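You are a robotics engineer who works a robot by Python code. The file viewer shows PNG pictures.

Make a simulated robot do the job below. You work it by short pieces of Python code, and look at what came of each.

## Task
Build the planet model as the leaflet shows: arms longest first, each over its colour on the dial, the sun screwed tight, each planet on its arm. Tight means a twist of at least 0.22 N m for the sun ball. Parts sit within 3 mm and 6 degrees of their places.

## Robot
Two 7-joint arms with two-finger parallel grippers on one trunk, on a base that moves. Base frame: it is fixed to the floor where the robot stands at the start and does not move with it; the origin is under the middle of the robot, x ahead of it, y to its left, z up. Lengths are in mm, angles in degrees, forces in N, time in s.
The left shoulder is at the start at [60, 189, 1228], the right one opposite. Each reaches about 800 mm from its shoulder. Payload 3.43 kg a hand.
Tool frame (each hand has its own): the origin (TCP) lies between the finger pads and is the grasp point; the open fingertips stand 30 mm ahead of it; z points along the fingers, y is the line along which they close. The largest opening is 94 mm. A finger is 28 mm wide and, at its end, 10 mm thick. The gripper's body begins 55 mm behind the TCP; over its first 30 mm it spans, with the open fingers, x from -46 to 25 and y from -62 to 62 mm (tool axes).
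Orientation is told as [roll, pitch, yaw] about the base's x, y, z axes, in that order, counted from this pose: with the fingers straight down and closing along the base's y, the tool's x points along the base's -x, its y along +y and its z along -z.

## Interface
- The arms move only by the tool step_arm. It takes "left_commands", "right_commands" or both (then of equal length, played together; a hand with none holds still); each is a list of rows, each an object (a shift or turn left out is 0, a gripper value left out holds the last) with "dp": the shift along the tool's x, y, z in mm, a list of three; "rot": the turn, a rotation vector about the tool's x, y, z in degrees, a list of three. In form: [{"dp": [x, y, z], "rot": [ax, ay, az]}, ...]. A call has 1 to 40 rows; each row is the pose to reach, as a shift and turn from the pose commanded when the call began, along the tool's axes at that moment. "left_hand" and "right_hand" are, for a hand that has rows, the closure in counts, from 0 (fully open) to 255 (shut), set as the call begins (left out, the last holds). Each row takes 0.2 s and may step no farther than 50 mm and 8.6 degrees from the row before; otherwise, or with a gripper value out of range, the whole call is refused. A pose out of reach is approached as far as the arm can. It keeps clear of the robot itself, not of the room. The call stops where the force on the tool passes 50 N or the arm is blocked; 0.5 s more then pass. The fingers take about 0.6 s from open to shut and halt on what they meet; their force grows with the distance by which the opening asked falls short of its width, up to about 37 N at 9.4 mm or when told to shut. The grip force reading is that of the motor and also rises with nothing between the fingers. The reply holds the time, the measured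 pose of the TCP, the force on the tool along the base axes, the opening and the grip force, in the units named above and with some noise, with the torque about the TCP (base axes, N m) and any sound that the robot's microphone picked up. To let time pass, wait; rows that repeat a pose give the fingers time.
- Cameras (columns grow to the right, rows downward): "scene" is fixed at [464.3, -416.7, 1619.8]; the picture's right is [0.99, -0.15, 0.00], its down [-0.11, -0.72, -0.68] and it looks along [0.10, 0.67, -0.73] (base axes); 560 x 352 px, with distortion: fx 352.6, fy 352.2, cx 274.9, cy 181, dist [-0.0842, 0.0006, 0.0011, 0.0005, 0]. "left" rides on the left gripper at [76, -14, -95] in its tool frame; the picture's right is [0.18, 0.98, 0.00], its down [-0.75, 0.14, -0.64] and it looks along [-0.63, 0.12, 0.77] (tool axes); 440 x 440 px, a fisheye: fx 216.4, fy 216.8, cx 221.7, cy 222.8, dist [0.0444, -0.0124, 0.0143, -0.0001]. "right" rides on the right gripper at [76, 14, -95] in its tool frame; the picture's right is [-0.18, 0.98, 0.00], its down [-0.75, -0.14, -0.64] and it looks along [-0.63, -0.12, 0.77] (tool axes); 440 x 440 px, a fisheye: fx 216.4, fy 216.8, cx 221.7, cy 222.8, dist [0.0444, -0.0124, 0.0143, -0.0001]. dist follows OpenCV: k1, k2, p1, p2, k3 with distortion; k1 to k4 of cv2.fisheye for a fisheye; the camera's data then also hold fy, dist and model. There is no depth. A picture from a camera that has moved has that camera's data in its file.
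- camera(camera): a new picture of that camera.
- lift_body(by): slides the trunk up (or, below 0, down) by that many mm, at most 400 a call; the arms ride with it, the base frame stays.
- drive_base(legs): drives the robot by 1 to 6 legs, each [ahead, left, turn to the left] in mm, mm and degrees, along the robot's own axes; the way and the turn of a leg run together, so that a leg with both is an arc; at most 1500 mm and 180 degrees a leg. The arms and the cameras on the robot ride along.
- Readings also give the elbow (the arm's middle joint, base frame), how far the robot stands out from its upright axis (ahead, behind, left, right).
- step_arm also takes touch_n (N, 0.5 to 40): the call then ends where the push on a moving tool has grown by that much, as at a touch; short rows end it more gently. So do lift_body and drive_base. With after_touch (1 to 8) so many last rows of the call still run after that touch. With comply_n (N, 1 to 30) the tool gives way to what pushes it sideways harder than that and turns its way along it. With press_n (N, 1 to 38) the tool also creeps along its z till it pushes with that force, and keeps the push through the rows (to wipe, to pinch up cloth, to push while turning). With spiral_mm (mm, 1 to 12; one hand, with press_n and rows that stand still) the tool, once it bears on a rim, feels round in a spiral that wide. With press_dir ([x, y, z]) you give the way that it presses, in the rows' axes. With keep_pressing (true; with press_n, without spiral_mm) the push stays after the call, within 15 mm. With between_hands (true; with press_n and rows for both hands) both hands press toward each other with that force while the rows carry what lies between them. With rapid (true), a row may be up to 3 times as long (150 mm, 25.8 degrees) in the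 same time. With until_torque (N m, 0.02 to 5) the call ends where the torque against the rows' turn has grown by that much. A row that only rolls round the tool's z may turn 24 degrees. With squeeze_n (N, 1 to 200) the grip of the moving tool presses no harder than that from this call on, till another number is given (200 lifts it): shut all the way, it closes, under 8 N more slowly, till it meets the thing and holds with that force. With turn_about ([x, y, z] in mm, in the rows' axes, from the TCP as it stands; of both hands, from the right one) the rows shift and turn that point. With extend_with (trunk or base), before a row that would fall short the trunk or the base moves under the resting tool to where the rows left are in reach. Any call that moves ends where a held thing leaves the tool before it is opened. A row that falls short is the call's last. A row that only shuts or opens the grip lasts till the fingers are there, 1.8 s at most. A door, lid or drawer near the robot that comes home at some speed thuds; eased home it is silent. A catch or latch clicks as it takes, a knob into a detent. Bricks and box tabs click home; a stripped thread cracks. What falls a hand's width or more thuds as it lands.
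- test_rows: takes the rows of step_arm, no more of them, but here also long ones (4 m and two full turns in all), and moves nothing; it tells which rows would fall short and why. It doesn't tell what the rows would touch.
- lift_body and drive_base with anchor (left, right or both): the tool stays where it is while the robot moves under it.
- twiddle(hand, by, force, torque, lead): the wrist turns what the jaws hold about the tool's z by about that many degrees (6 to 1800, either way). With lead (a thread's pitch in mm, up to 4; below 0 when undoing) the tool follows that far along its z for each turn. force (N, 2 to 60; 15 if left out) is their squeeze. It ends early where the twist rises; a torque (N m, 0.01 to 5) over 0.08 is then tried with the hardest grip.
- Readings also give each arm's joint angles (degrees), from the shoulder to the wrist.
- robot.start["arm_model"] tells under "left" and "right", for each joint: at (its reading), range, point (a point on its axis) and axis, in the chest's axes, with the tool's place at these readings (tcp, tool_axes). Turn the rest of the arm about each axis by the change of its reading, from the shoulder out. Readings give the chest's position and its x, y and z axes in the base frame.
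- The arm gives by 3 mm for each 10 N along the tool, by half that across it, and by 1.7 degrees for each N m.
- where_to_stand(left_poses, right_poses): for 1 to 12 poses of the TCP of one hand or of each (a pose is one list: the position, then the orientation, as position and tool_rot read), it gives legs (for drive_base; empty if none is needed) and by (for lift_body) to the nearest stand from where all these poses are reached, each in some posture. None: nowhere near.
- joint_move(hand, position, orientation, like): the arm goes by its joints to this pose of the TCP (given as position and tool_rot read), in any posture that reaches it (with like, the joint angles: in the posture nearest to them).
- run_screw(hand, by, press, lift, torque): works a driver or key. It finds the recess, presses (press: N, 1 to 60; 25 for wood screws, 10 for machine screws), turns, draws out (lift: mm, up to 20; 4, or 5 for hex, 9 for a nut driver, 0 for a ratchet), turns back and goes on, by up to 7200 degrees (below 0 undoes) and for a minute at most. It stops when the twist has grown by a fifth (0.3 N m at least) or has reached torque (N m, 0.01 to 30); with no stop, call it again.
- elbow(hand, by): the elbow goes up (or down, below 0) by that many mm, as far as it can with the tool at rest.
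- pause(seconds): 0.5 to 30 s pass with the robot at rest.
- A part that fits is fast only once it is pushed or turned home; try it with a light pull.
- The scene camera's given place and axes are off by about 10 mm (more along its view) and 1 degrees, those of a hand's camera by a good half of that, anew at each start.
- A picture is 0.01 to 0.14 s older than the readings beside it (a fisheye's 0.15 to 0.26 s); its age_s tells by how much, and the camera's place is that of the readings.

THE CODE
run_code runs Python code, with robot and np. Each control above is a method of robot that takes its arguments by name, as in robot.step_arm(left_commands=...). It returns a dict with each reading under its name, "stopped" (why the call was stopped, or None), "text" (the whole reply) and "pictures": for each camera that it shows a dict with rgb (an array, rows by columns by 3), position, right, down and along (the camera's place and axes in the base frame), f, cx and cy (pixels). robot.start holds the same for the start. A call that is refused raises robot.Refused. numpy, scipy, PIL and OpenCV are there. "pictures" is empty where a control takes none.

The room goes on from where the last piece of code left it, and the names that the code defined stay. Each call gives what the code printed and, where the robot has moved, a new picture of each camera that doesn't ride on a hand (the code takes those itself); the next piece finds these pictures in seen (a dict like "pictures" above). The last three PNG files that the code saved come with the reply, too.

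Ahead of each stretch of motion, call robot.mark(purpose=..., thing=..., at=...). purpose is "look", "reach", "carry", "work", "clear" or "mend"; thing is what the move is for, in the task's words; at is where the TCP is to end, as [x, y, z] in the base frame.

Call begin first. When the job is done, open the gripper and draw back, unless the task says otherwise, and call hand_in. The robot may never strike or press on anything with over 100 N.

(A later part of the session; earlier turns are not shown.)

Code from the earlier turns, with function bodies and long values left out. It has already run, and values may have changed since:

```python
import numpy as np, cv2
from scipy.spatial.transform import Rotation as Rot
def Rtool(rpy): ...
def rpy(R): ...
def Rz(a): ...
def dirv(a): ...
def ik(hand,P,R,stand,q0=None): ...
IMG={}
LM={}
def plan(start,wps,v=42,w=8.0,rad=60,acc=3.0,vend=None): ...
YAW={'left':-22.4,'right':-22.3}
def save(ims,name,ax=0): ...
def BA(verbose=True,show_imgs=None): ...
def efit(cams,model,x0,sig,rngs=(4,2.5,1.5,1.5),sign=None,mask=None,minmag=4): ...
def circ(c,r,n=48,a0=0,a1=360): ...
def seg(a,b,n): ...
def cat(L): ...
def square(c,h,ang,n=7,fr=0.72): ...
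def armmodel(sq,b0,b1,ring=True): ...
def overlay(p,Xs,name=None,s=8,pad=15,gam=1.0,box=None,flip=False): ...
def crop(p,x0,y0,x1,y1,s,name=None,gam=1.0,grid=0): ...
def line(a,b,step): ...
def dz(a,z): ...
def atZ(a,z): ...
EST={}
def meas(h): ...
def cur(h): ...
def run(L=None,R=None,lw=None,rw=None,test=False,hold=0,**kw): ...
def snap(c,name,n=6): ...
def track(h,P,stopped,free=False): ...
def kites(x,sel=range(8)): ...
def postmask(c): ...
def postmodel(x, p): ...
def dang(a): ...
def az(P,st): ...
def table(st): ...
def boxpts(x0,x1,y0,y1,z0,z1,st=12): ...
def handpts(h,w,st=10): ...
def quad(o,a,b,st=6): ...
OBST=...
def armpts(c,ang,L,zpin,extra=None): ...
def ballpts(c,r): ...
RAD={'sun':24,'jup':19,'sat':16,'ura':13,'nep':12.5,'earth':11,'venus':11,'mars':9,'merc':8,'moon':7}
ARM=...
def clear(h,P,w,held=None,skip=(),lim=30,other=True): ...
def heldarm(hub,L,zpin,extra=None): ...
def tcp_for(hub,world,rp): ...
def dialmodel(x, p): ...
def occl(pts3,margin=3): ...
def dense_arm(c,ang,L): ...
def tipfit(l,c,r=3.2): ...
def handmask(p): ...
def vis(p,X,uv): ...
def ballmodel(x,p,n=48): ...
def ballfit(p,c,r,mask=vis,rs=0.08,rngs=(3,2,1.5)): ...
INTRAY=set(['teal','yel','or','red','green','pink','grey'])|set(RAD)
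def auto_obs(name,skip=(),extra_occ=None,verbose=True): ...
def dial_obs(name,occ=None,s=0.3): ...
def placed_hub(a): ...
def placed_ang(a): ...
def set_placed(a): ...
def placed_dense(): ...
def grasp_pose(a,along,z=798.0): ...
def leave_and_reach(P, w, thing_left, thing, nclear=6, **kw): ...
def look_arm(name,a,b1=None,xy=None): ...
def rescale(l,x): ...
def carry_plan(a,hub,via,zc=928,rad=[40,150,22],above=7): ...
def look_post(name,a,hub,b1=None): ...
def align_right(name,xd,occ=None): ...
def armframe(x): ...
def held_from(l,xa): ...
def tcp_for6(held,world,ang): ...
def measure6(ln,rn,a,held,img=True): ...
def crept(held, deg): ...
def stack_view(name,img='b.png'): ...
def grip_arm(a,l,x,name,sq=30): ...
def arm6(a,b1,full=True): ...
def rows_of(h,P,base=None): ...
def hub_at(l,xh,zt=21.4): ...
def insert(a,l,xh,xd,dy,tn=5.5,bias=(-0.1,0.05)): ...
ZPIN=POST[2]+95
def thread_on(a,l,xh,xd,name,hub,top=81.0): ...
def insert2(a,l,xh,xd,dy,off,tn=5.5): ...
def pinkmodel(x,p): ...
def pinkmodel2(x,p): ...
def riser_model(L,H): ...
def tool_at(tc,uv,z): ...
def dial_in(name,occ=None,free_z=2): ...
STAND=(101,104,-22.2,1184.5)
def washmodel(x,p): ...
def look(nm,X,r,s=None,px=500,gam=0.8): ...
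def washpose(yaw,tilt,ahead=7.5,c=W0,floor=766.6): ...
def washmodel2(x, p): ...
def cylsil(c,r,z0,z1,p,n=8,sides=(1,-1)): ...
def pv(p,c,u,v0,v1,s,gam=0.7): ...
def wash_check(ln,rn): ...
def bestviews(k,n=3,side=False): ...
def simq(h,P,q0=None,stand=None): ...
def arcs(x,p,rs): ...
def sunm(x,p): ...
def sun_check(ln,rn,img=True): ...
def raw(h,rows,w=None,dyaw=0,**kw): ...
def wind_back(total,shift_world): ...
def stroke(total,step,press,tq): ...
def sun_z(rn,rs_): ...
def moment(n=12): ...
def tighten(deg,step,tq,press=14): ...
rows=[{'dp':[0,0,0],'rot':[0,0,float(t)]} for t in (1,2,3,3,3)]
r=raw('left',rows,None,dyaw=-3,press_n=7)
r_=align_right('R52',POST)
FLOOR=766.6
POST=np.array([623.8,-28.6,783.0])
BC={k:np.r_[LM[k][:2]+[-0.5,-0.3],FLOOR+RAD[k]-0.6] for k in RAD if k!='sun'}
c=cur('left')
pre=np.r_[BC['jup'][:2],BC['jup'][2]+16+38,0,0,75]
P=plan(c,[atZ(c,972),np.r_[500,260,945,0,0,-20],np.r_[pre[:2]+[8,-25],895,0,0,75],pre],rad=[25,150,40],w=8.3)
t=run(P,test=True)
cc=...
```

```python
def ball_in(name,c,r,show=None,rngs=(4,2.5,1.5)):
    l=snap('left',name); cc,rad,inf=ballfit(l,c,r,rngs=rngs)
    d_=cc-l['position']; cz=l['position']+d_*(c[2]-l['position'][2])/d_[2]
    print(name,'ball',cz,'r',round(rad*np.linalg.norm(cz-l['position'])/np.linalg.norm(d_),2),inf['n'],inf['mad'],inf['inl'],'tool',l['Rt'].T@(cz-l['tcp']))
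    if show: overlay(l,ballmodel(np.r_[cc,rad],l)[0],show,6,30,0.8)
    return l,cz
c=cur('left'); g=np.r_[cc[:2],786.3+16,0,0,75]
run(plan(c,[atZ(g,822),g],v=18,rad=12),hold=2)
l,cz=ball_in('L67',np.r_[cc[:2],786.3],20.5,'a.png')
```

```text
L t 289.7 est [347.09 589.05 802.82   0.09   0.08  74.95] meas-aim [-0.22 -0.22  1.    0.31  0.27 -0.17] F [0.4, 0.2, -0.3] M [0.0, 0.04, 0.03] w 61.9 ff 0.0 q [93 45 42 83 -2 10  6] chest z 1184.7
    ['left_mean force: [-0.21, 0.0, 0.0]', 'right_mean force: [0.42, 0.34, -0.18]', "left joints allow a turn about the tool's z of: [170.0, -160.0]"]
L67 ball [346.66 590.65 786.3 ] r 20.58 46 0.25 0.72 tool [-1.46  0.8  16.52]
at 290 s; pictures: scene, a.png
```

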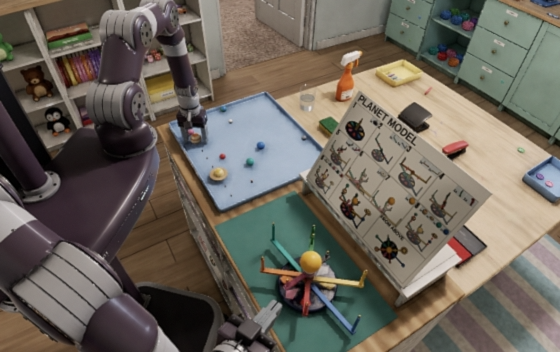

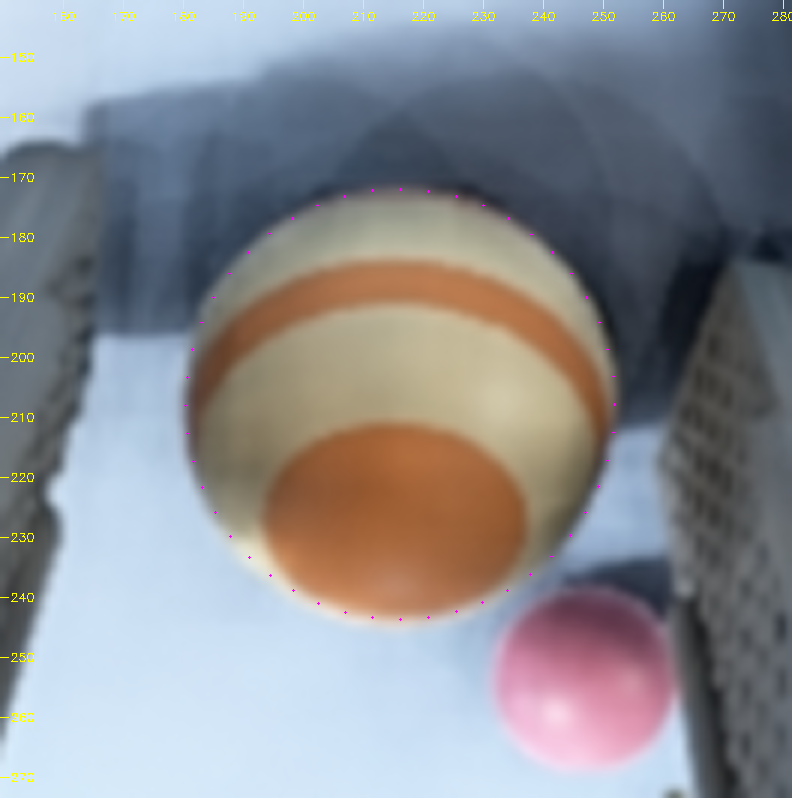

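```python
def capfit(l,c,R,lat0=52):
    def m(x,p):
        Q=Rot.from_rotvec(np.radians([x[0],x[1],0])).as_matrix(); X,T=circ(np.array([0,0,R*np.sin(np.radians(x[2]))]),R*np.cos(np.radians(x[2])),36); return X@Q.T+c,T@Q.T
    x,inf=efit(l,m,[0,0,lat0],[6,6,5],mask=vis,rngs=(3,2,1.5)); print('cap tilt',x,inf['mad'],inf['inl']); return m(x,l)[0]
capfit(l,cz,20.5,57)
r=run([cur('left')],lw=0,hold=1,squeeze_n=20)
l,cz=ball_in('L68',cz,20.5); X=capfit(l,cz,20.5,57); overlay(l,X,'a.png',6,30,0.8);
```

```text
cap tilt [-2.68  0.53 55.45] 0.25 0.86
L t 291.3 est [347.05 588.95 803.13   0.11   0.11  74.91] meas-aim [-0.12 -0.3   0.91  0.05  0.08 -0.14] F [0.3, 0.5, 0.1] M [-0.02, -0.01, -0.01] w 39.8 ff 17.6 q [93 45 42 83 -1 10  5] chest z 1184.7
    ['left_mean force: [0.02, 0.05, 0.05]', 'right_mean force: [0.08, 0.12, 0.19]', "left joints allow a turn about the tool's z of: [170.0, -160.0]"]
L68 ball [347.23 590.04 786.3 ] r 20.63 28 0.25 0.93 tool [-1.13  0.07 16.83]
cap tilt [-2.6   0.99 55.31] 0.27 0.76
at 291 s; pictures: scene, a.png
```

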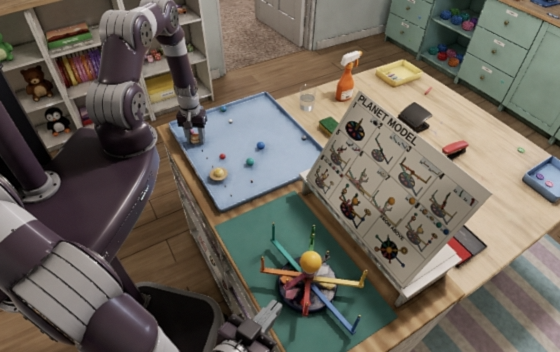

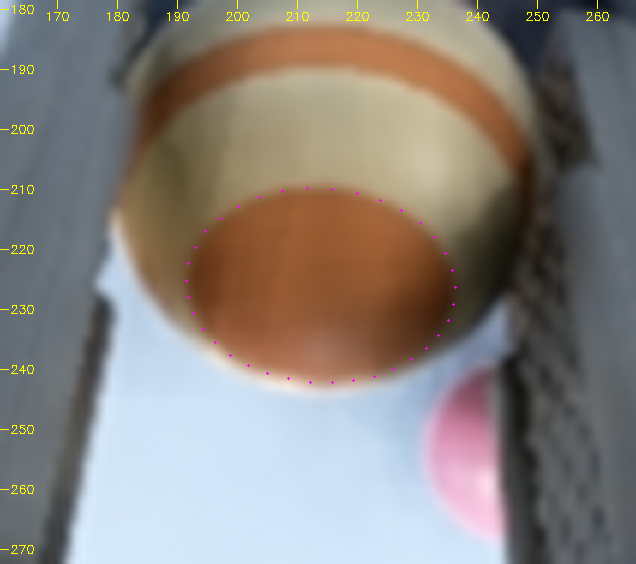

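```python
def pin_of(k):
    a,r_={'jup':('or',None),'sat':('yel',None),'ura':('teal',None),'nep':('blue',None),'moon':('green',111),'earth':('green',84),'merc':('grey',None),'venus':('pink',None),'mars':('red',None)}[k]
    return a,POST+(r_ or ARM[a][0])*dirv(placed_ang(a))+[0,0,ZPIN-783]
print({k:np.round(pin_of(k)[1],1) for k in BC})
HB=np.array([-1.1,0.1,16.8]); a,pin=pin_of('jup'); OBST.pop('jup',None); INTRAY.discard('jup')
c=cur('left'); pre=tcp_for(HB,pin+[0,0,20+6],[0,0,5])
P=plan(c,[dz(c,70),np.r_[455,260,935,0,0,35],np.r_[pre[:2]+[-4,14],950,0,0,5],pre],rad=[45,150,25])
clear('left',P,40,ballpts(HB,20.5),lim=45); t=run(P,test=True)
if 'every row' in t['text']:
    robot.mark(purpose='carry',thing='Jupiter',at=[float(v) for v in pre[:3]-[0,0,15]])
    run(P,hold=2)
    l=snap('left','L69'); snap('right','R54'); r=align_right('R54',POST)
    a_,eL=pv(l,pin,35,800,940,7); b_,eR=pv(r,pin,35,800,940,7); save([a_,b_],'a.png',1); print(eL,eR); crop(l,0,0,440,440,2,'b.png',0.8)
```

```text
{'jup': array([513.2,   6.3, 878. ]), 'sat': array([749.7, -68.3, 878. ]), 'ura': array([555.5, 102.7, 878. ]), 'nep': array([ 699.5, -174.1,  878. ]), 'earth': array([649.1,  51.5, 878. ]), 'venus': array([563.5, -60. , 878. ]), 'mars': array([ 593.7, -124. ,  878. ]), 'merc': array([673.5,  -2.7, 878. ]), 'moon': array([657.2,  77.3, 878. ])}
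clearance 20 rows {'arm_or': (7.9, 20), 'venus': (19.0, 1)}
20 rows every row is in reach
L t 296.5 est [512.93   7.17 920.93   0.07  -0.09   4.91] meas-aim [ 0.89  1.14  0.13  0.11 -0.16 -0.14] F [0.0, 0.1, -0.5] M [0.02, 0.01, 0.02] w 39.8 ff 17.4 q [-19  39  18 103   0  20  47] chest z 1185.4
    ['left_mean force: [-0.1, 0.1, -0.34]', 'right_mean force: [0.03, 0.08, -0.19]', "left joints allow a turn about the tool's z of: [210.0, -120.0]"]
dial R [623.8  -26.73 784.13 -62.25] 80 0.1
[ 0.22 -0.98  0.  ] [ 0.93 -0.36  0.  ]
at 297 s; pictures: scene, a.png, b.png
```

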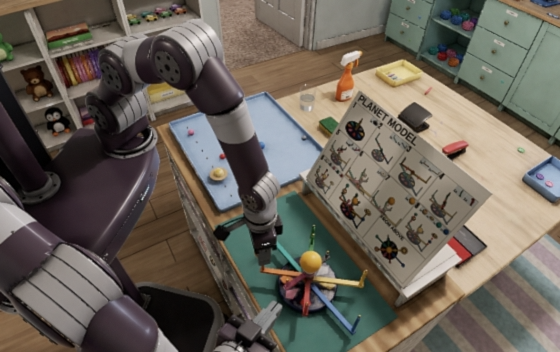

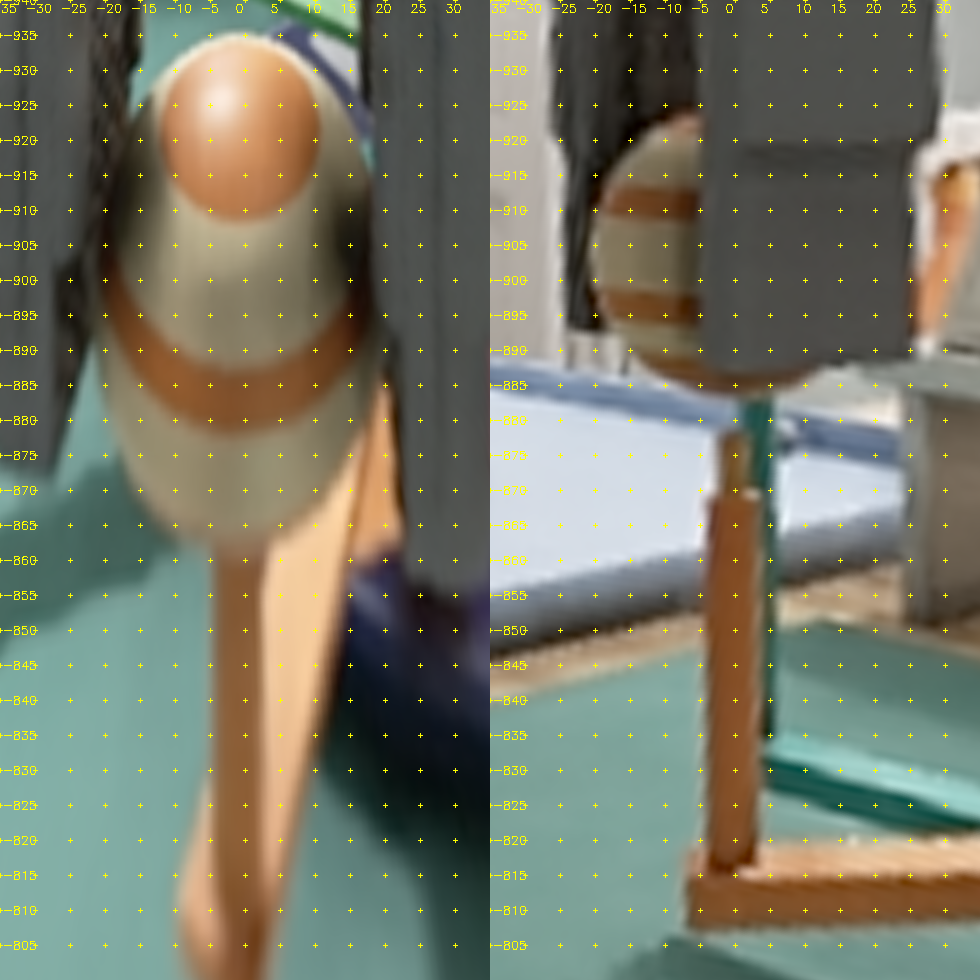

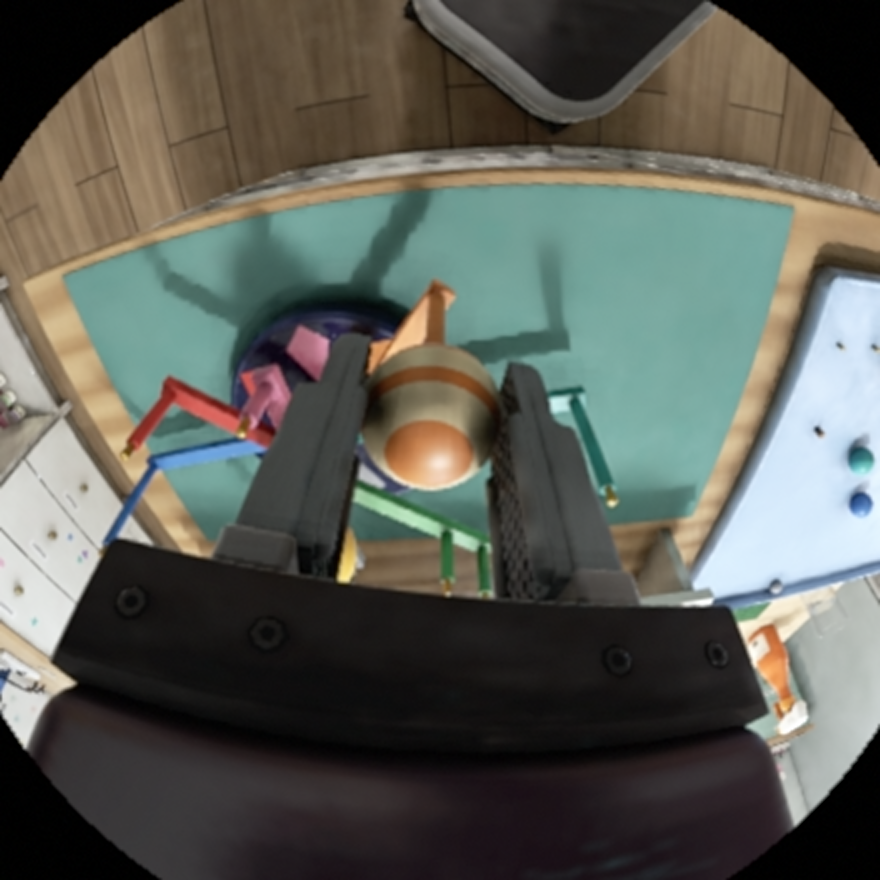

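```python
def views(ln,rn,pin,u=30,v0=835,v1=930,s=10):
    l=snap('left',ln); snap('right',rn); r=align_right(rn,POST)
    a_,eL=pv(l,pin,u,v0,v1,s); b_,eR=pv(r,pin,u,v0,v1,s); save([a_,b_],'a.png',1); return l,r,eL,eR
c=cur('left')
r=run(line(c,dz(c,-4),2)+line(dz(c,-4),dz(c,-17),1.3),touch_n=3)
l,r,eL,eR=views('L70','R55',pin)
```

```text
L t 298.1 est [512.45   7.14 915.01   0.08  -0.07   4.9 ] meas-aim [-0.95 -0.06 11.08  0.04  0.07 -0.03] F [-1.5, -0.4, -1.0] M [-0.04, 0.1, -0.02] w 39.8 ff 18.0 q [-19  40  18 103   0  20  46] chest z 1185.4
    ["left joints allow a turn about the tool's z of: [210.0, -120.0]", "stopped in row 5 (left hand): the force on the tool changed by as much as was asked; the commanded pose now lies on the row's line, as far along as the tool got"]
dial R [623.9  -26.35 784.1  -62.25] 81 0.1
at 298 s; pictures: scene, a.png
```

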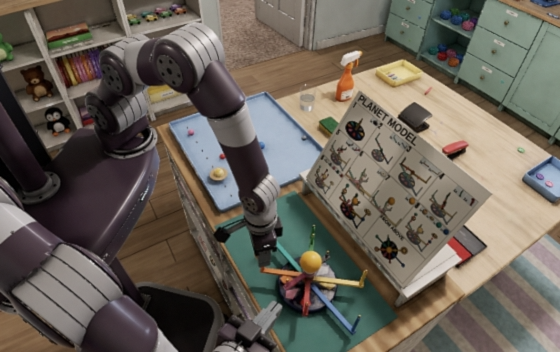

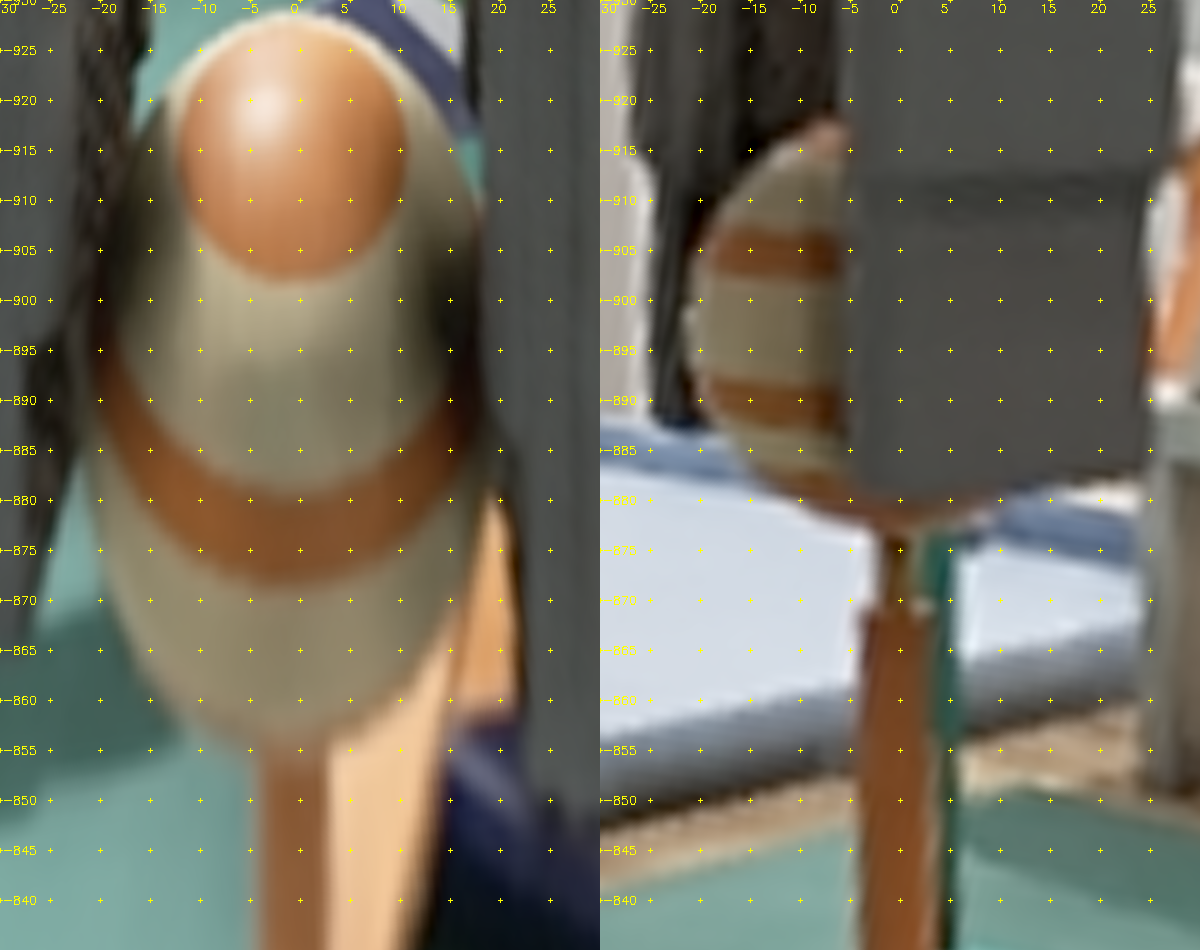

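```python
c=cur('left')
r=run(line(c,dz(c,-11),1.0),touch_n=7); print(r['text'].split('left_width')[0])
l,r,eL,eR=views('L71','R56',pin)
```

```text
L t 300.5 est [512.35   6.78 904.9    0.1   -0.06   4.9 ] meas-aim [-0.28 -1.05  2.58  0.06  0.01  0.01] F [-2.7, 1.0, 5.1] M [-0.01, 0.06, 0.01] w 39.8 ff 16.9 q [-19  41  18 102   0  19  46] chest z 1185.0
    ["left joints allow a turn about the tool's z of: [210.0, -120.0]"]
time: 300.5
left_position: [513.1, 8.0, 906.7]
left_tool_rot: [0.1, 0.0, 4.9]
left_force: [-2.7, 1.0, 5.1]
left_moment: [-0.01, 0.06, 0.01]

dial R [624.04 -26.69 783.93 -62.27] 81 0.11
at 301 s; pictures: scene, a.png
```

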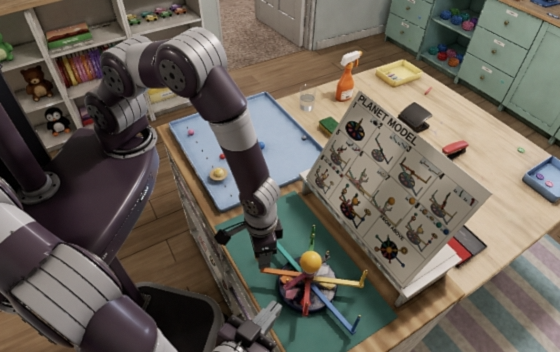

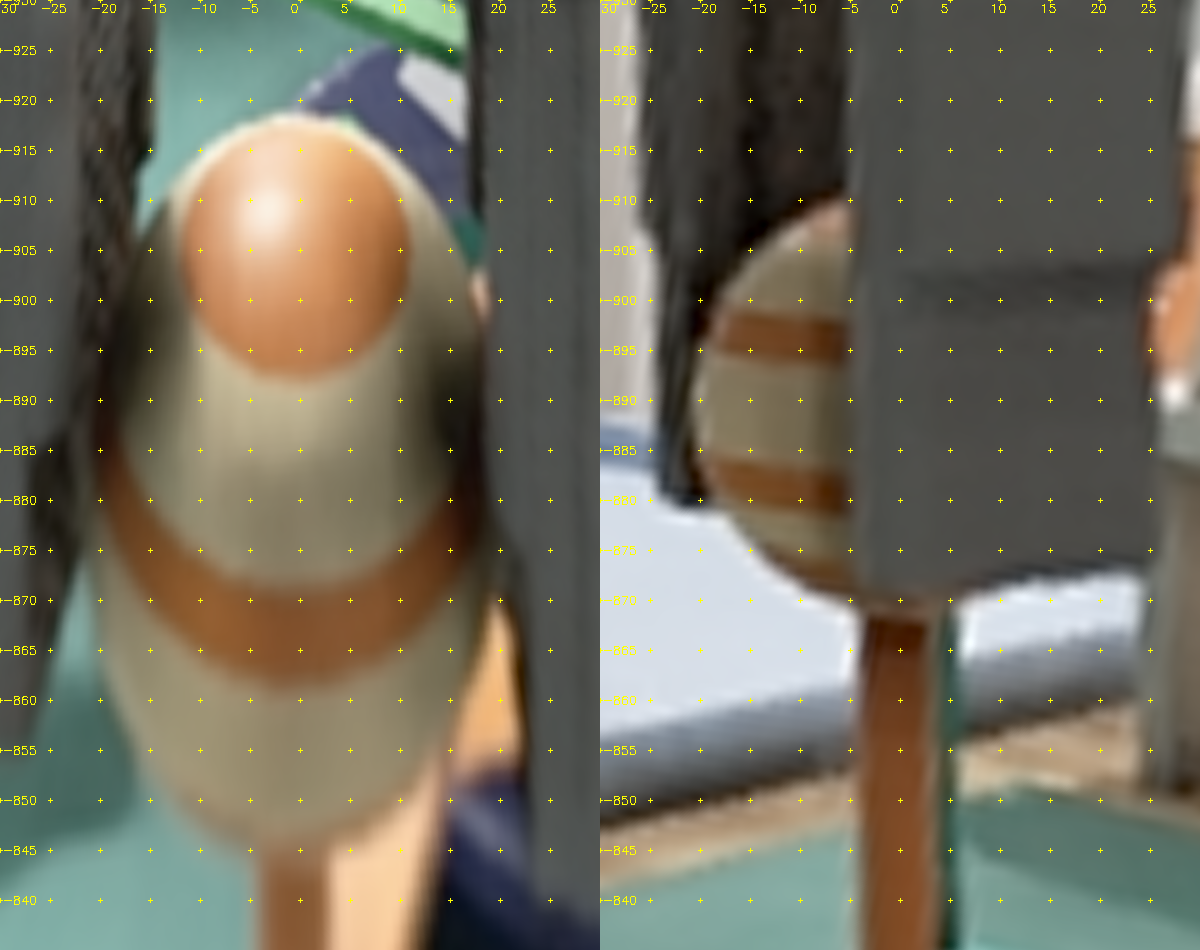

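```python
def shift(h,dlist,w=None,**kw):
    R=Rtool(EST[h][3:]); rows=[{'dp':(R.T@np.array(d,float)).round(3).tolist(),'rot':[0,0,0]} for d in dlist]
    y=YAW[h]; e=EST[h].copy(); r=raw(h,rows,w,**kw); YAW[h]=y; EST[h]=meas(h); EST[h][3:]=0.7*e[3:]+0.3*EST[h][3:]; return r
robot.mark(purpose='work',thing='Jupiter',at=[float(v) for v in cur('left')[:3]])
r=shift('left',[[-0.3,0.1,1.3],[-0.3,0.1,2.6]]+[[-0.3,0.1,2.6]]*2)
```

```text
L t 301.4 est [512.53   6.99 907.12   0.11  -0.01   4.95] F [-3.4, -0.7, -1.0] M [-0.07, 0.08, -0.01] w 39.8 ff 17.7 q [-19  41  18 102   0  19  46] chest z 1186.0
    ['left_mean force: [-3.21, -1.43, -1.02]', 'right_mean force: [-0.3, 0.2, -0.09]', "left joints allow a turn about the tool's z of: [210.0, -120.0]"]
at 301 s; pictures: scene
```

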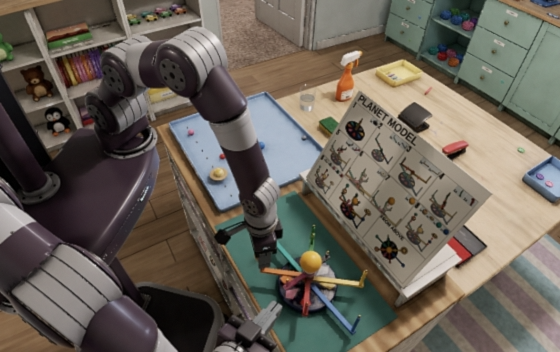

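```python
r=shift('left',[[-0.4,-0.1,1.5]]*3)
l=snap('left','L72'); snap('right','R57')
ims=[pv(align_right(n,POST),pin,25,850,915,12)[0] for n in('R56','R57')]; save(ims,'a.png',1)
```

```text
L t 302.1 est [512.75   7.41 908.42   0.15  -0.17   4.91] F [-0.1, 0.0, 0.2] M [-0.01, 0.04, 0.01] w 39.8 ff 17.6 q [-19  40  18 102   0  19  47] chest z 1186.0
    ['left_mean force: [-0.11, -0.32, -0.42]', 'right_mean force: [0.02, 0.38, -0.05]', "left joints allow a turn about the tool's z of: [210.0, -120.0]"]
dial R [624.04 -26.69 783.93 -62.27] 81 0.11
dial R [623.78 -26.67 784.12 -62.32] 80 0.1
at 302 s; pictures: scene, a.png
```

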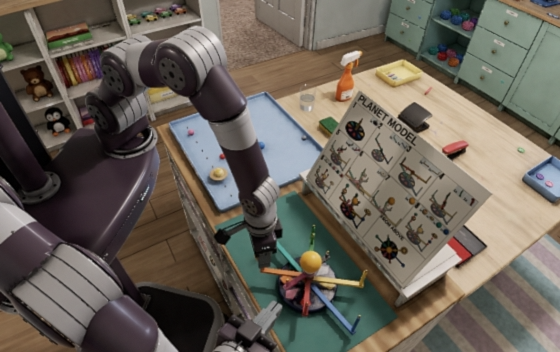

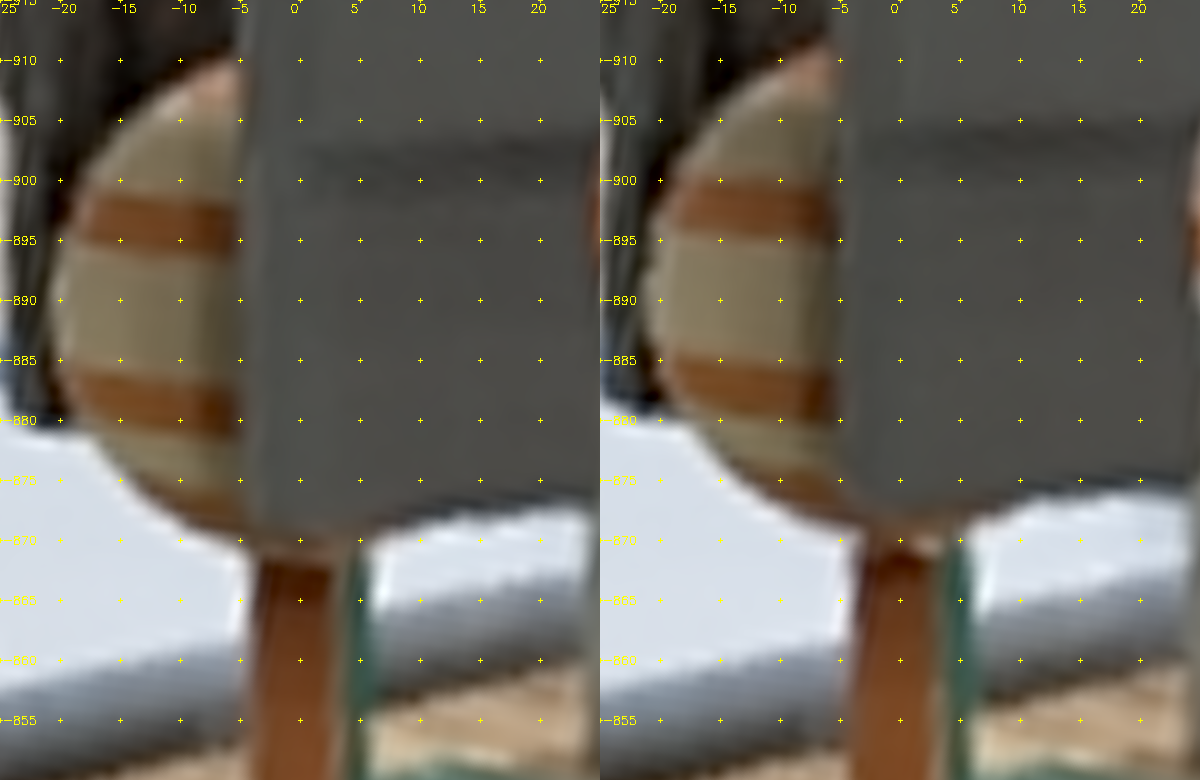

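```python
r=shift('left',[[0,0,-1.5],[0,0,-2.6],[0,0,-3.6],[0,0,-4.6],[0,0,-5.4],[0,0,-5.4],[0,0,-5.4]],touch_n=12)
snap('right','R58'); r_=align_right('R58',POST)
ims=[pv(align_right(n,POST),pin,25,850,915,12)[0] for n in('R56','R58')]; save(ims,'a.png',1)
crop(np.asarray(IMG['R58']['rgb'])[::-1,::-1],110,280,355,440,6,'b.png',0.7);
```

```text
L t 303.7 est [512.61   6.21 906.17  -0.02  -0.28   4.94] F [-1.3, 1.7, 10.8] M [0.04, -0.01, -0.02] w 39.8 ff 17.6 q [-19  41  18 102   0  18  47] chest z 1185.4
    ['left_mean force: [-0.79, 1.76, 10.33]', 'right_mean force: [-0.33, -0.3, -0.11]', "left joints allow a turn about the tool's z of: [210.0, -120.0]"]
dial R [624.23 -26.69 783.98 -62.24] 81 0.11
dial R [624.04 -26.69 783.93 -62.27] 81 0.11
dial R [624.23 -26.69 783.98 -62.24] 81 0.11
at 304 s; pictures: scene, a.png, b.png
```

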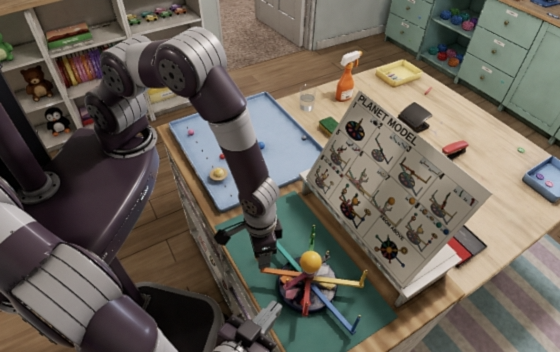

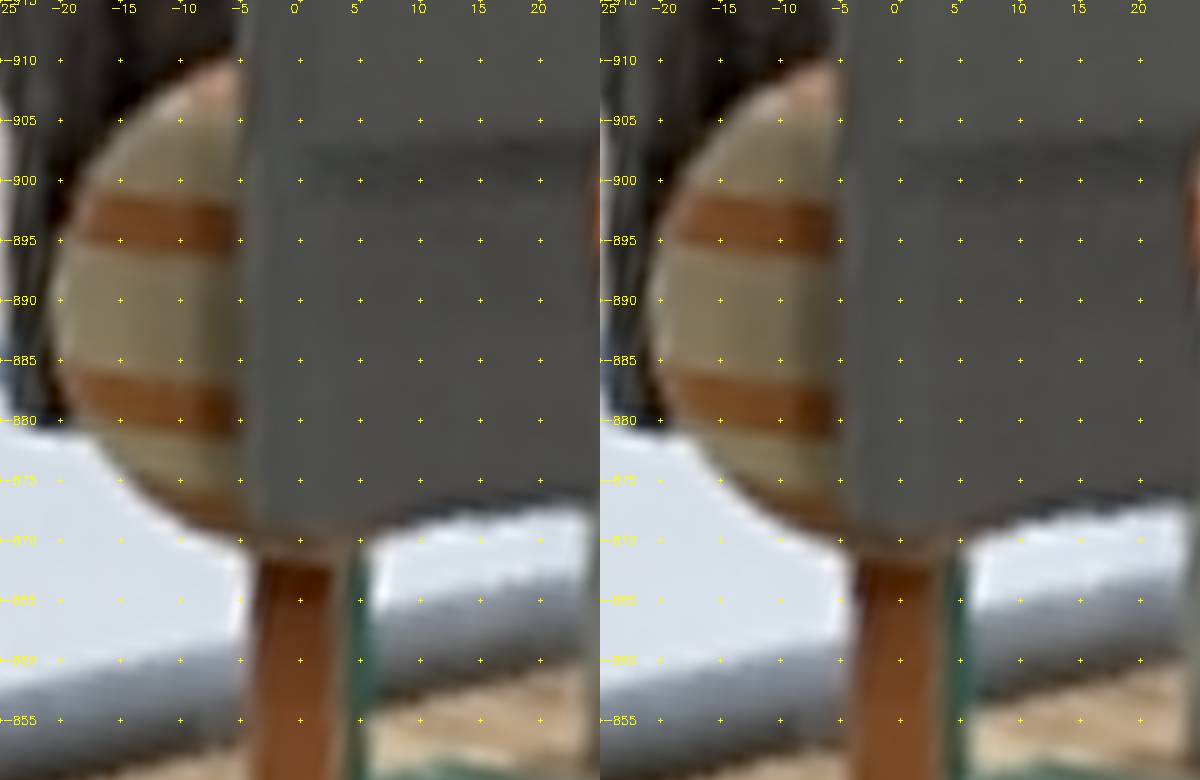

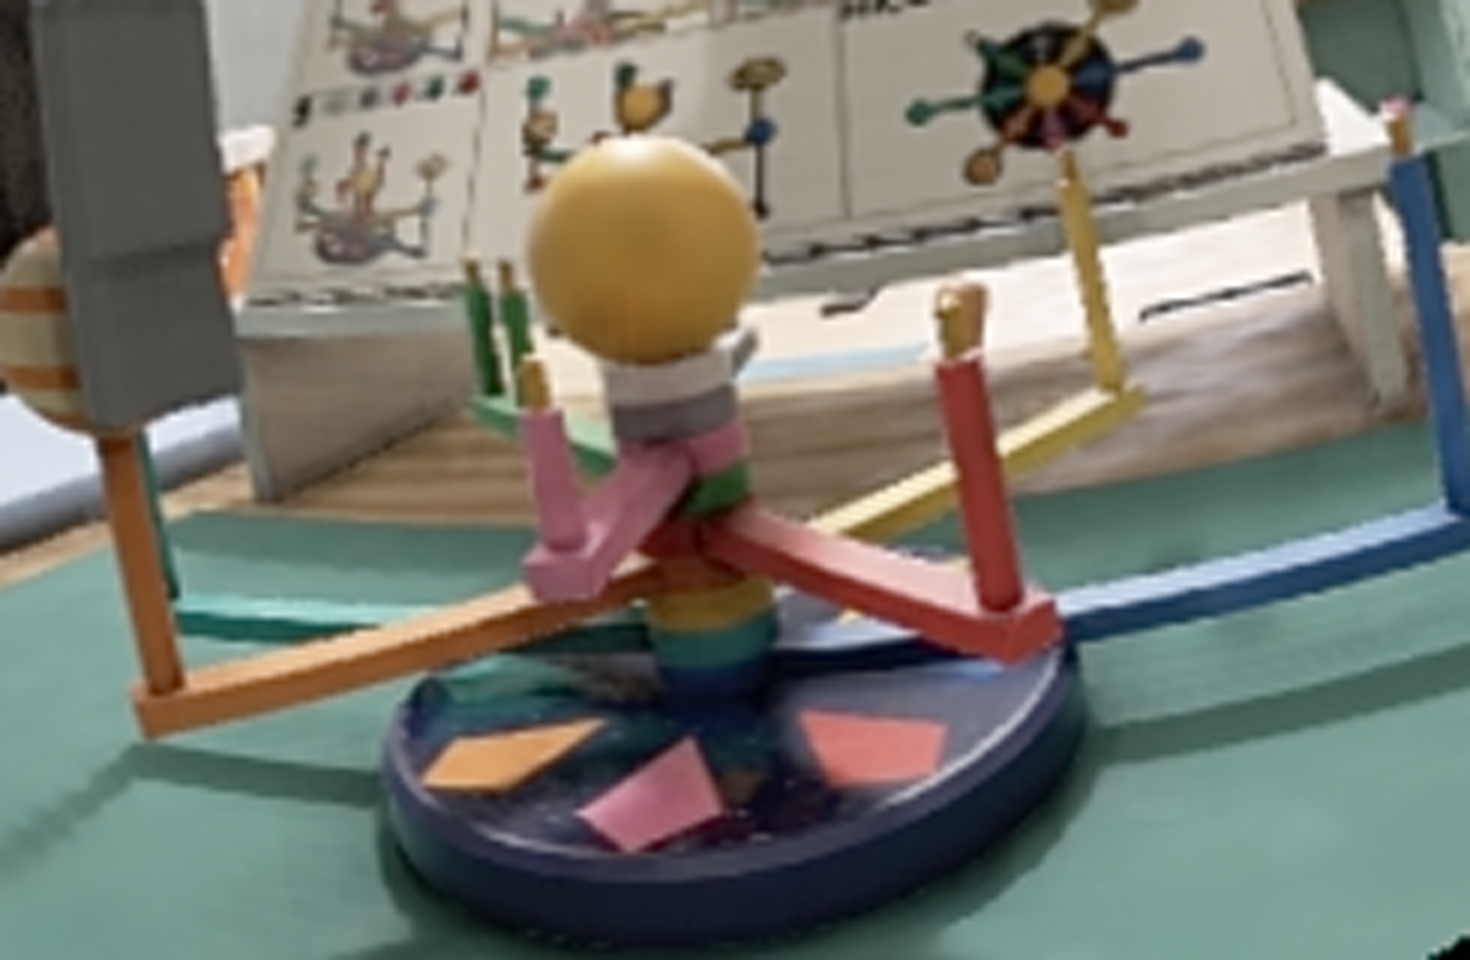

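```python
r=shift('left',[[0,0.2,2.0],[0,0.2,3.8],[0,0.2,5.0],[0,0.2,5.0],[0,0.2,5.0]])
snap('right','R59')
ims=[pv(align_right(n,POST),pin,25,850,915,12)[0] for n in('R58','R59')]; save(ims,'a.png',1)
```

```text
L t 304.8 est [511.82   6.16 907.97   0.13  -0.17   4.91] F [-0.1, 0.0, 0.0] M [0.05, 0.0, -0.01] w 39.8 ff 17.5 q [-19  40  18 102   0  19  47] chest z 1186.8
    ['left_mean force: [0.74, 0.18, -0.01]', 'right_mean force: [-0.15, 0.39, -0.1]', "left joints allow a turn about the tool's z of: [210.0, -120.0]"]
dial R [624.23 -26.69 783.98 -62.24] 81 0.11
dial R [623.83 -26.74 783.96 -62.38] 81 0.1
at 305 s; pictures: scene, a.png
```

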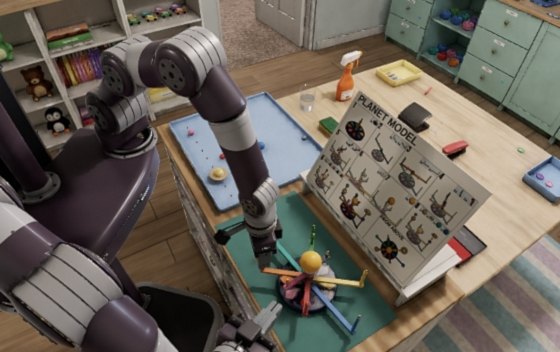

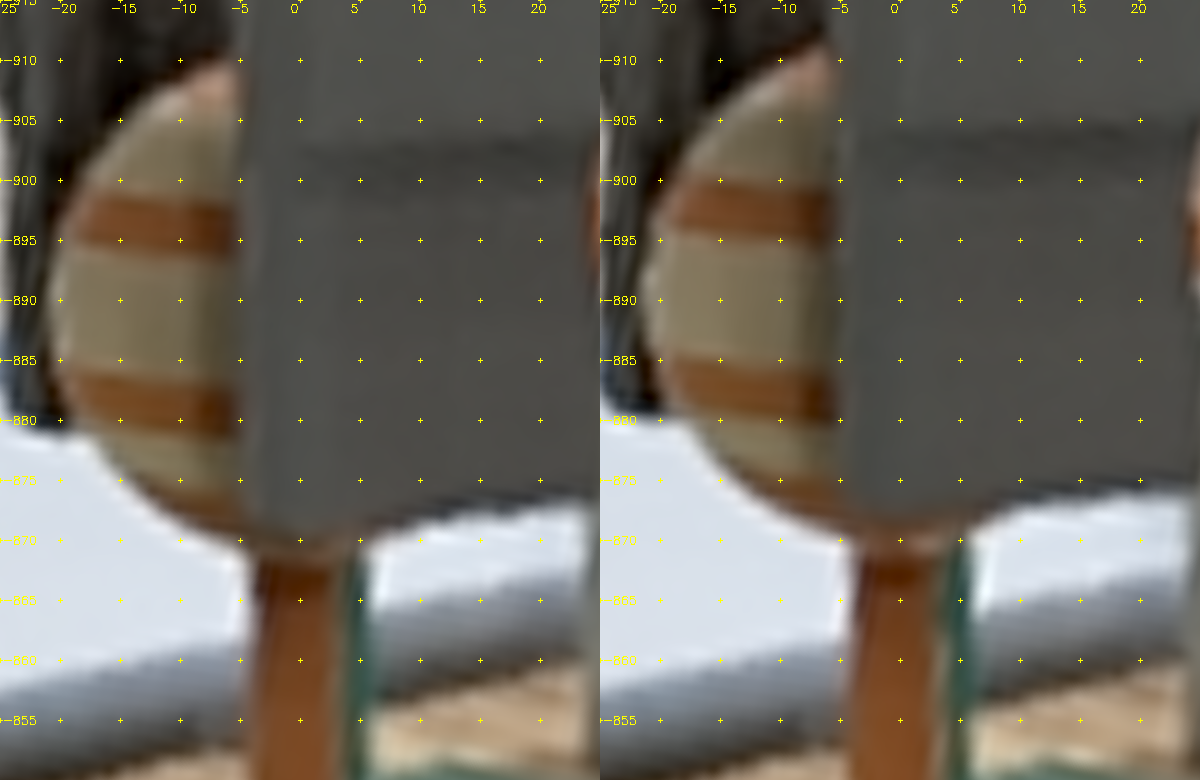

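```python
def mintilt(cb,hb,yaws,lo=0):
    out=[]
    for yaw in yaws:
        for t in range(lo,40):
            ok=True
            for dz_ in (0,25):
                P=tcp_for(hb,cb+[0,0,dz_],[0,-t,yaw]); q,e,a=ik('left',P[:3],Rtool(P[3:]),STAND); ok&=(e<0.3 and a<0.2)
                if not ok: break
            if ok: out.append((yaw,t,np.round(q).astype(int).tolist())); break
    return out
for k in ('sat','nep','mars','merc','moon','earth','venus','ura'):
    a_,p_=pin_of(k); cb=p_+[0,0,RAD[k]-9.5]; A=round(az(cb,STAND)); B=round(az(BC[k],STAND))
    print(k,'place az',A,mintilt(cb,np.array([0,0,22.]),(A-20,A,A+20))); print('   pick az',B,mintilt(BC[k],np.array([0,0,22.]),(B-20,B,B+20)))
```

```text
sat place az -32 [(-52, 11, [-8, 78, -2, 41, 5, 53, -25]), (-32, 10, [-9, 83, -12, 47, 0, 53, 0]), (-12, 11, [-11, 77, -1, 41, -5, 53, 24])]
   pick az 37 [(17, 0, [59, 34, 47, 109, 0, -10, -20]), (37, 0, [59, 34, 47, 109, 0, -10, 0]), (57, 0, [59, 34, 47, 109, 0, -10, 20])]
nep place az -42 [(-62, 15, [-18, 87, -12, 38, 7, 53, -25]), (-42, 14, [-20, 87, -12, 38, 0, 53, 0]), (-22, 15, [-22, 87, -12, 38, -7, 53, 26])]
   pick az 37 [(17, 0, [59, 57, 24, 74, 0, 25, -20]), (37, 0, [59, 57, 24, 74, 0, 25, 0]), (57, 0, [59, 57, 24, 74, 0, 25, 20])]
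mars place az -46 [(-66, 0, [-24, 61, 11, 59, 0, 49, -20]), (-46, 0, [-24, 61, 11, 59, 0, 49, 0]), (-26, 0, [-24, 61, 11, 59, 0, 49, 20])]
   pick az 48 [(28, 0, [70, 42, 39, 97, 0, 3, -20]), (48, 0, [70, 42, 39, 97, 0, 3, 0]), (68, 0, [70, 42, 39, 97, 0, 3, 20])]
merc place az -30 [(-50, 0, [-8, 58, 12, 63, 0, 47, -20]), (-30, 0, [-8, 58, 12, 63, 0, 47, 0]), (-10, 0, [-8, 58, 12, 63, 0, 47, 20])]
   pick az 29 [(9, 8, [52, 91, -1, 34, 4, 48, -24]), (29, 7, [51, 92, -2, 33, 0, 50, 0]), (49, 8, [50, 91, -1, 34, -4, 48, 23])]
moon place az -23 [(-43, 0, [0, 47, 19, 77, 0, 37, -21]), (-23, 0, [0, 47, 19, 77, 0, 37, -1]), (-3, 0, [0, 47, 19, 77, 0, 37, 19])]
   pick az 60 [(40, 0, [82, 71, 14, 58, 0, 38, -20]), (60, 0, [82, 71, 14, 58, 0, 38, 0]), (80, 0, [82, 71, 14, 58, 0, 38, 20])]
earth place az -26 [(-46, 0, [-3, 47, 19, 76, 0, 38, -20]), (-26, 0, [-3, 47, 19, 76, 0, 38, 0]), (-6, 0, [-3, 47, 19, 76, 0, 38, 20])]
   pick az 66 [(46, 2, [88, 87, 2, 38, 1, 52, -21]), (66, 2, [88, 87, 2, 38, 0, 51, 0]), (86, 2, [88, 87, 2, 38, -1, 52, 21])]
venus place az -43 [(-63, 0, [-21, 46, 20, 78, 0, 36, -20]), (-43, 0, [-21, 46, 20, 78, 0, 36, 0]), (-23, 0, [-21, 46, 20, 78, 0, 36, 20])]
   pick az 76 [(56, 0, [98, 51, 29, 82, 0, 17, -19]), (76, 0, [98, 51, 29, 82, 0, 17, 1]), (96, 0, [98, 51, 29, 82, 0, 17, 21])]
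ura place az -25 [(-45, 0, [-3, 30, 29, 100, 0, 21, -20]), (-25, 0, [-3, 30, 29, 100, 0, 21, 0]), (-5, 0, [-3, 30, 29, 100, 0, 21, 20])]
   pick az 32 [(12, 0, [54, 45, 34, 91, 0, 10, -20]), (32, 0, [54, 45, 34, 91, 0, 10, 0]), (52, 0, [54, 45, 34, 91, 0, 10, 20])]
at 305 s; pictures: none, as the robot has not moved
```

```python
OBST['jup']=ballpts(pin+[0,0,11.5],20.4)
c=cur('left'); c0=dz(c,-1.5); As=az(BC['sat'],STAND); BC['sat'][2]=783.6
HS=np.array([0,0,19.]); G=tcp_for(HS,BC['sat'],[0,-13,As]); pre=dz(G,36); print(G)
def with_az(P,i0,i1):
    P=[p.copy() for p in P]
    for i,p in enumerate(P):
        t=np.clip((i-i0)/max(i1-i0,1),0,1); t=t*t*(3-2*t); p[5]=(1-t)*p[5]+t*az(p,STAND)
    return P
P=plan(c0,[atZ(c0,958),np.r_[520,200,945,0,0,-8],np.r_[pre[:2]+[25,-15],885,0,-13,As],pre],rad=[25,120,40],v=38)
P=with_az(P,2,7); print(np.round(P)); print(np.round(simq('left',P)[::2]).astype(int))
clear('left',P,54,lim=40); t=run(P,test=True); t=run(P+[G],test=True)
```

```text
[415.24 395.39 802.11   0.   -13.    36.6 ]
[[512.   6. 913.   0.  -0.   5.]
 [512.   6. 932.   0.  -0.   5.]
 [512.  22. 956.   0.  -0.   4.]
 [514.  60. 954.   0.  -0.  -2.]
 [516.  97. 952.   0.  -0. -11.]
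 [516. 135. 949.   0.  -0. -16.]
 [513. 173. 944.   0.  -1. -15.]
 [507. 209. 937.   0.  -2. -10.]
 [497. 245. 928.   0.  -4.  -2.]
 [485. 280. 918.   0.  -6.   5.]
 [471. 311. 908.   0.  -8.  13.]
 [457. 342. 898.   0. -10.  20.]
 [441. 372. 882.   0. -12.  28.]
 [427. 388. 859.   0. -13.  34.]
 [418. 394. 843.   0. -13.  36.]
 [415. 395. 838.   0. -13.  37.]]
[[-19  40  18 102   0  19  47   0]
 [-17  33  17 107   0  23  44   0]
 [ -7  28  20 115   0  17  18   0]
 [  6  26  24 120   0  10   1   0]
 [ 20  24  28 126  -3  -2   3   0]
 [ 35  25  34 128   0 -15   0   0]
 [ 51  29  40 126   0 -27   0   0]
 [ 58  36  45 121   0 -34   0   0]]
clearance 16 rows {'arm_or': (24.1, 1), 'sat': (18.8, 16), 'jup': (6.9, 2)}
16 rows every row is in reach
17 rows every row is in reach
at 305 s; pictures: scene
```

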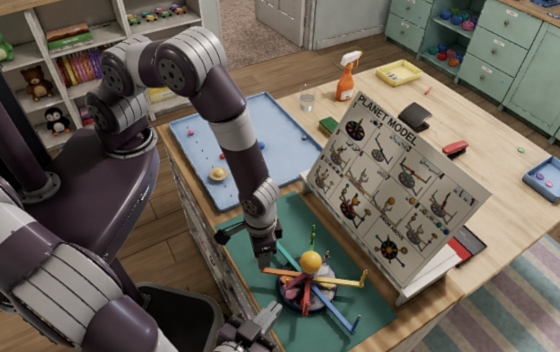

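```python
def lean(A,T,psi):
    R=Rz(A)@Rot.from_euler('y',-T,degrees=True).as_matrix()@Rz(psi-A)@Rtool([0,0,0]); e=np.array(rpy(R)); e[2]+=360*np.round((psi-e[2])/360); return e
def radial(P):
    return [np.r_[p[:3],lean(az(p,STAND),-p[4],p[5])] for p in P]
r=shift('left',[[0,0,-1.5],[0,0,-1.5]])
c=cur('left')
P=radial(plan(c,[atZ(c,958),np.r_[520,200,945,0,0,5],np.r_[pre[:2]+[25,-15],885,0,-13,As],pre],rad=[25,120,40],v=38))
print(np.round(P[-1],1),np.round(simq('left',P)[:,4]).astype(int)); clear('left',P,76,lim=40); t=run(P,test=True)
if 'every row' in t['text']:
    leave_and_reach(P,76,'Jupiter','Saturn',hold=1)
    l=snap('left','L73'); snap('right','R60'); stack_view('R60','b.png')
    x,inf=efit(l,lambda x,p:circ(x[:3],x[3],48),np.r_[BC['sat'][:2],784.6,30],[4,4,0,1],mask=vis,rngs=(6,3,1.5)); print(x,inf['n'],inf['mad'],inf['inl'])
    overlay(l,circ(x[:3],x[3],48)[0],'a.png',5,50,0.8)
```

```text
L t 305.4 est [511.13   6.08 907.22   0.11  -0.14   4.89] F [-0.4, 0.9, -0.1] M [0.0, 0.0, -0.02] w 39.8 ff 17.1 q [-19  41  19 102   0  19  47] chest z 1186.8
    ["left joints allow a turn about the tool's z of: [210.0, -120.0]"]
[415.2 395.4 838.1   0.  -13.   36.6] [ 0  0  0  0  0  0  1  1 -3 -1  0  0  0  0  0  0]
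clearance 16 rows {'arm_or': (35.0, 1), 'arm_pink': (36.3, 1), 'sat': (23.9, 16), 'jup': (15.1, 4)}
16 rows every row is in reach
L t 305.9 est [511.86   6.07 906.96   0.13  -0.14   4.91] meas-aim [ 1.46 -0.02 -0.53  0.11  0.02 -0.02] F [0.5, 0.2, 0.2] M [0.03, 0.03, -0.02] w 75.5 ff 0.1 q [-19  41  18 102   0  19  47] chest z 1186.8
    ['left_mean force: [-0.34, 0.27, -0.05]', 'right_mean force: [0.07, 0.06, -0.03]', "left joints allow a turn about the tool's z of: [210.0, -120.0]"]
L t 310.1 est [414.07 394.89 836.16  -0.18 -12.9   36.76] meas-aim [-1.32 -0.56 -2.2  -0.31  0.16  0.28] F [-0.4, -0.2, 0.6] M [0.02, 0.0, 0.0] w 75.5 ff 0.0 q [ 59  37  46 119  -1 -35   1] chest z 1187.4
    ["left joints allow a turn about the tool's z of: [170.0, -170.0]"]
dial R [623.51 -27.61 784.19 -62.42] 82 0.09
[418.3  398.49 784.6   29.84] 48 0.15 0.96
at 310 s; pictures: scene, b.png, a.png
```

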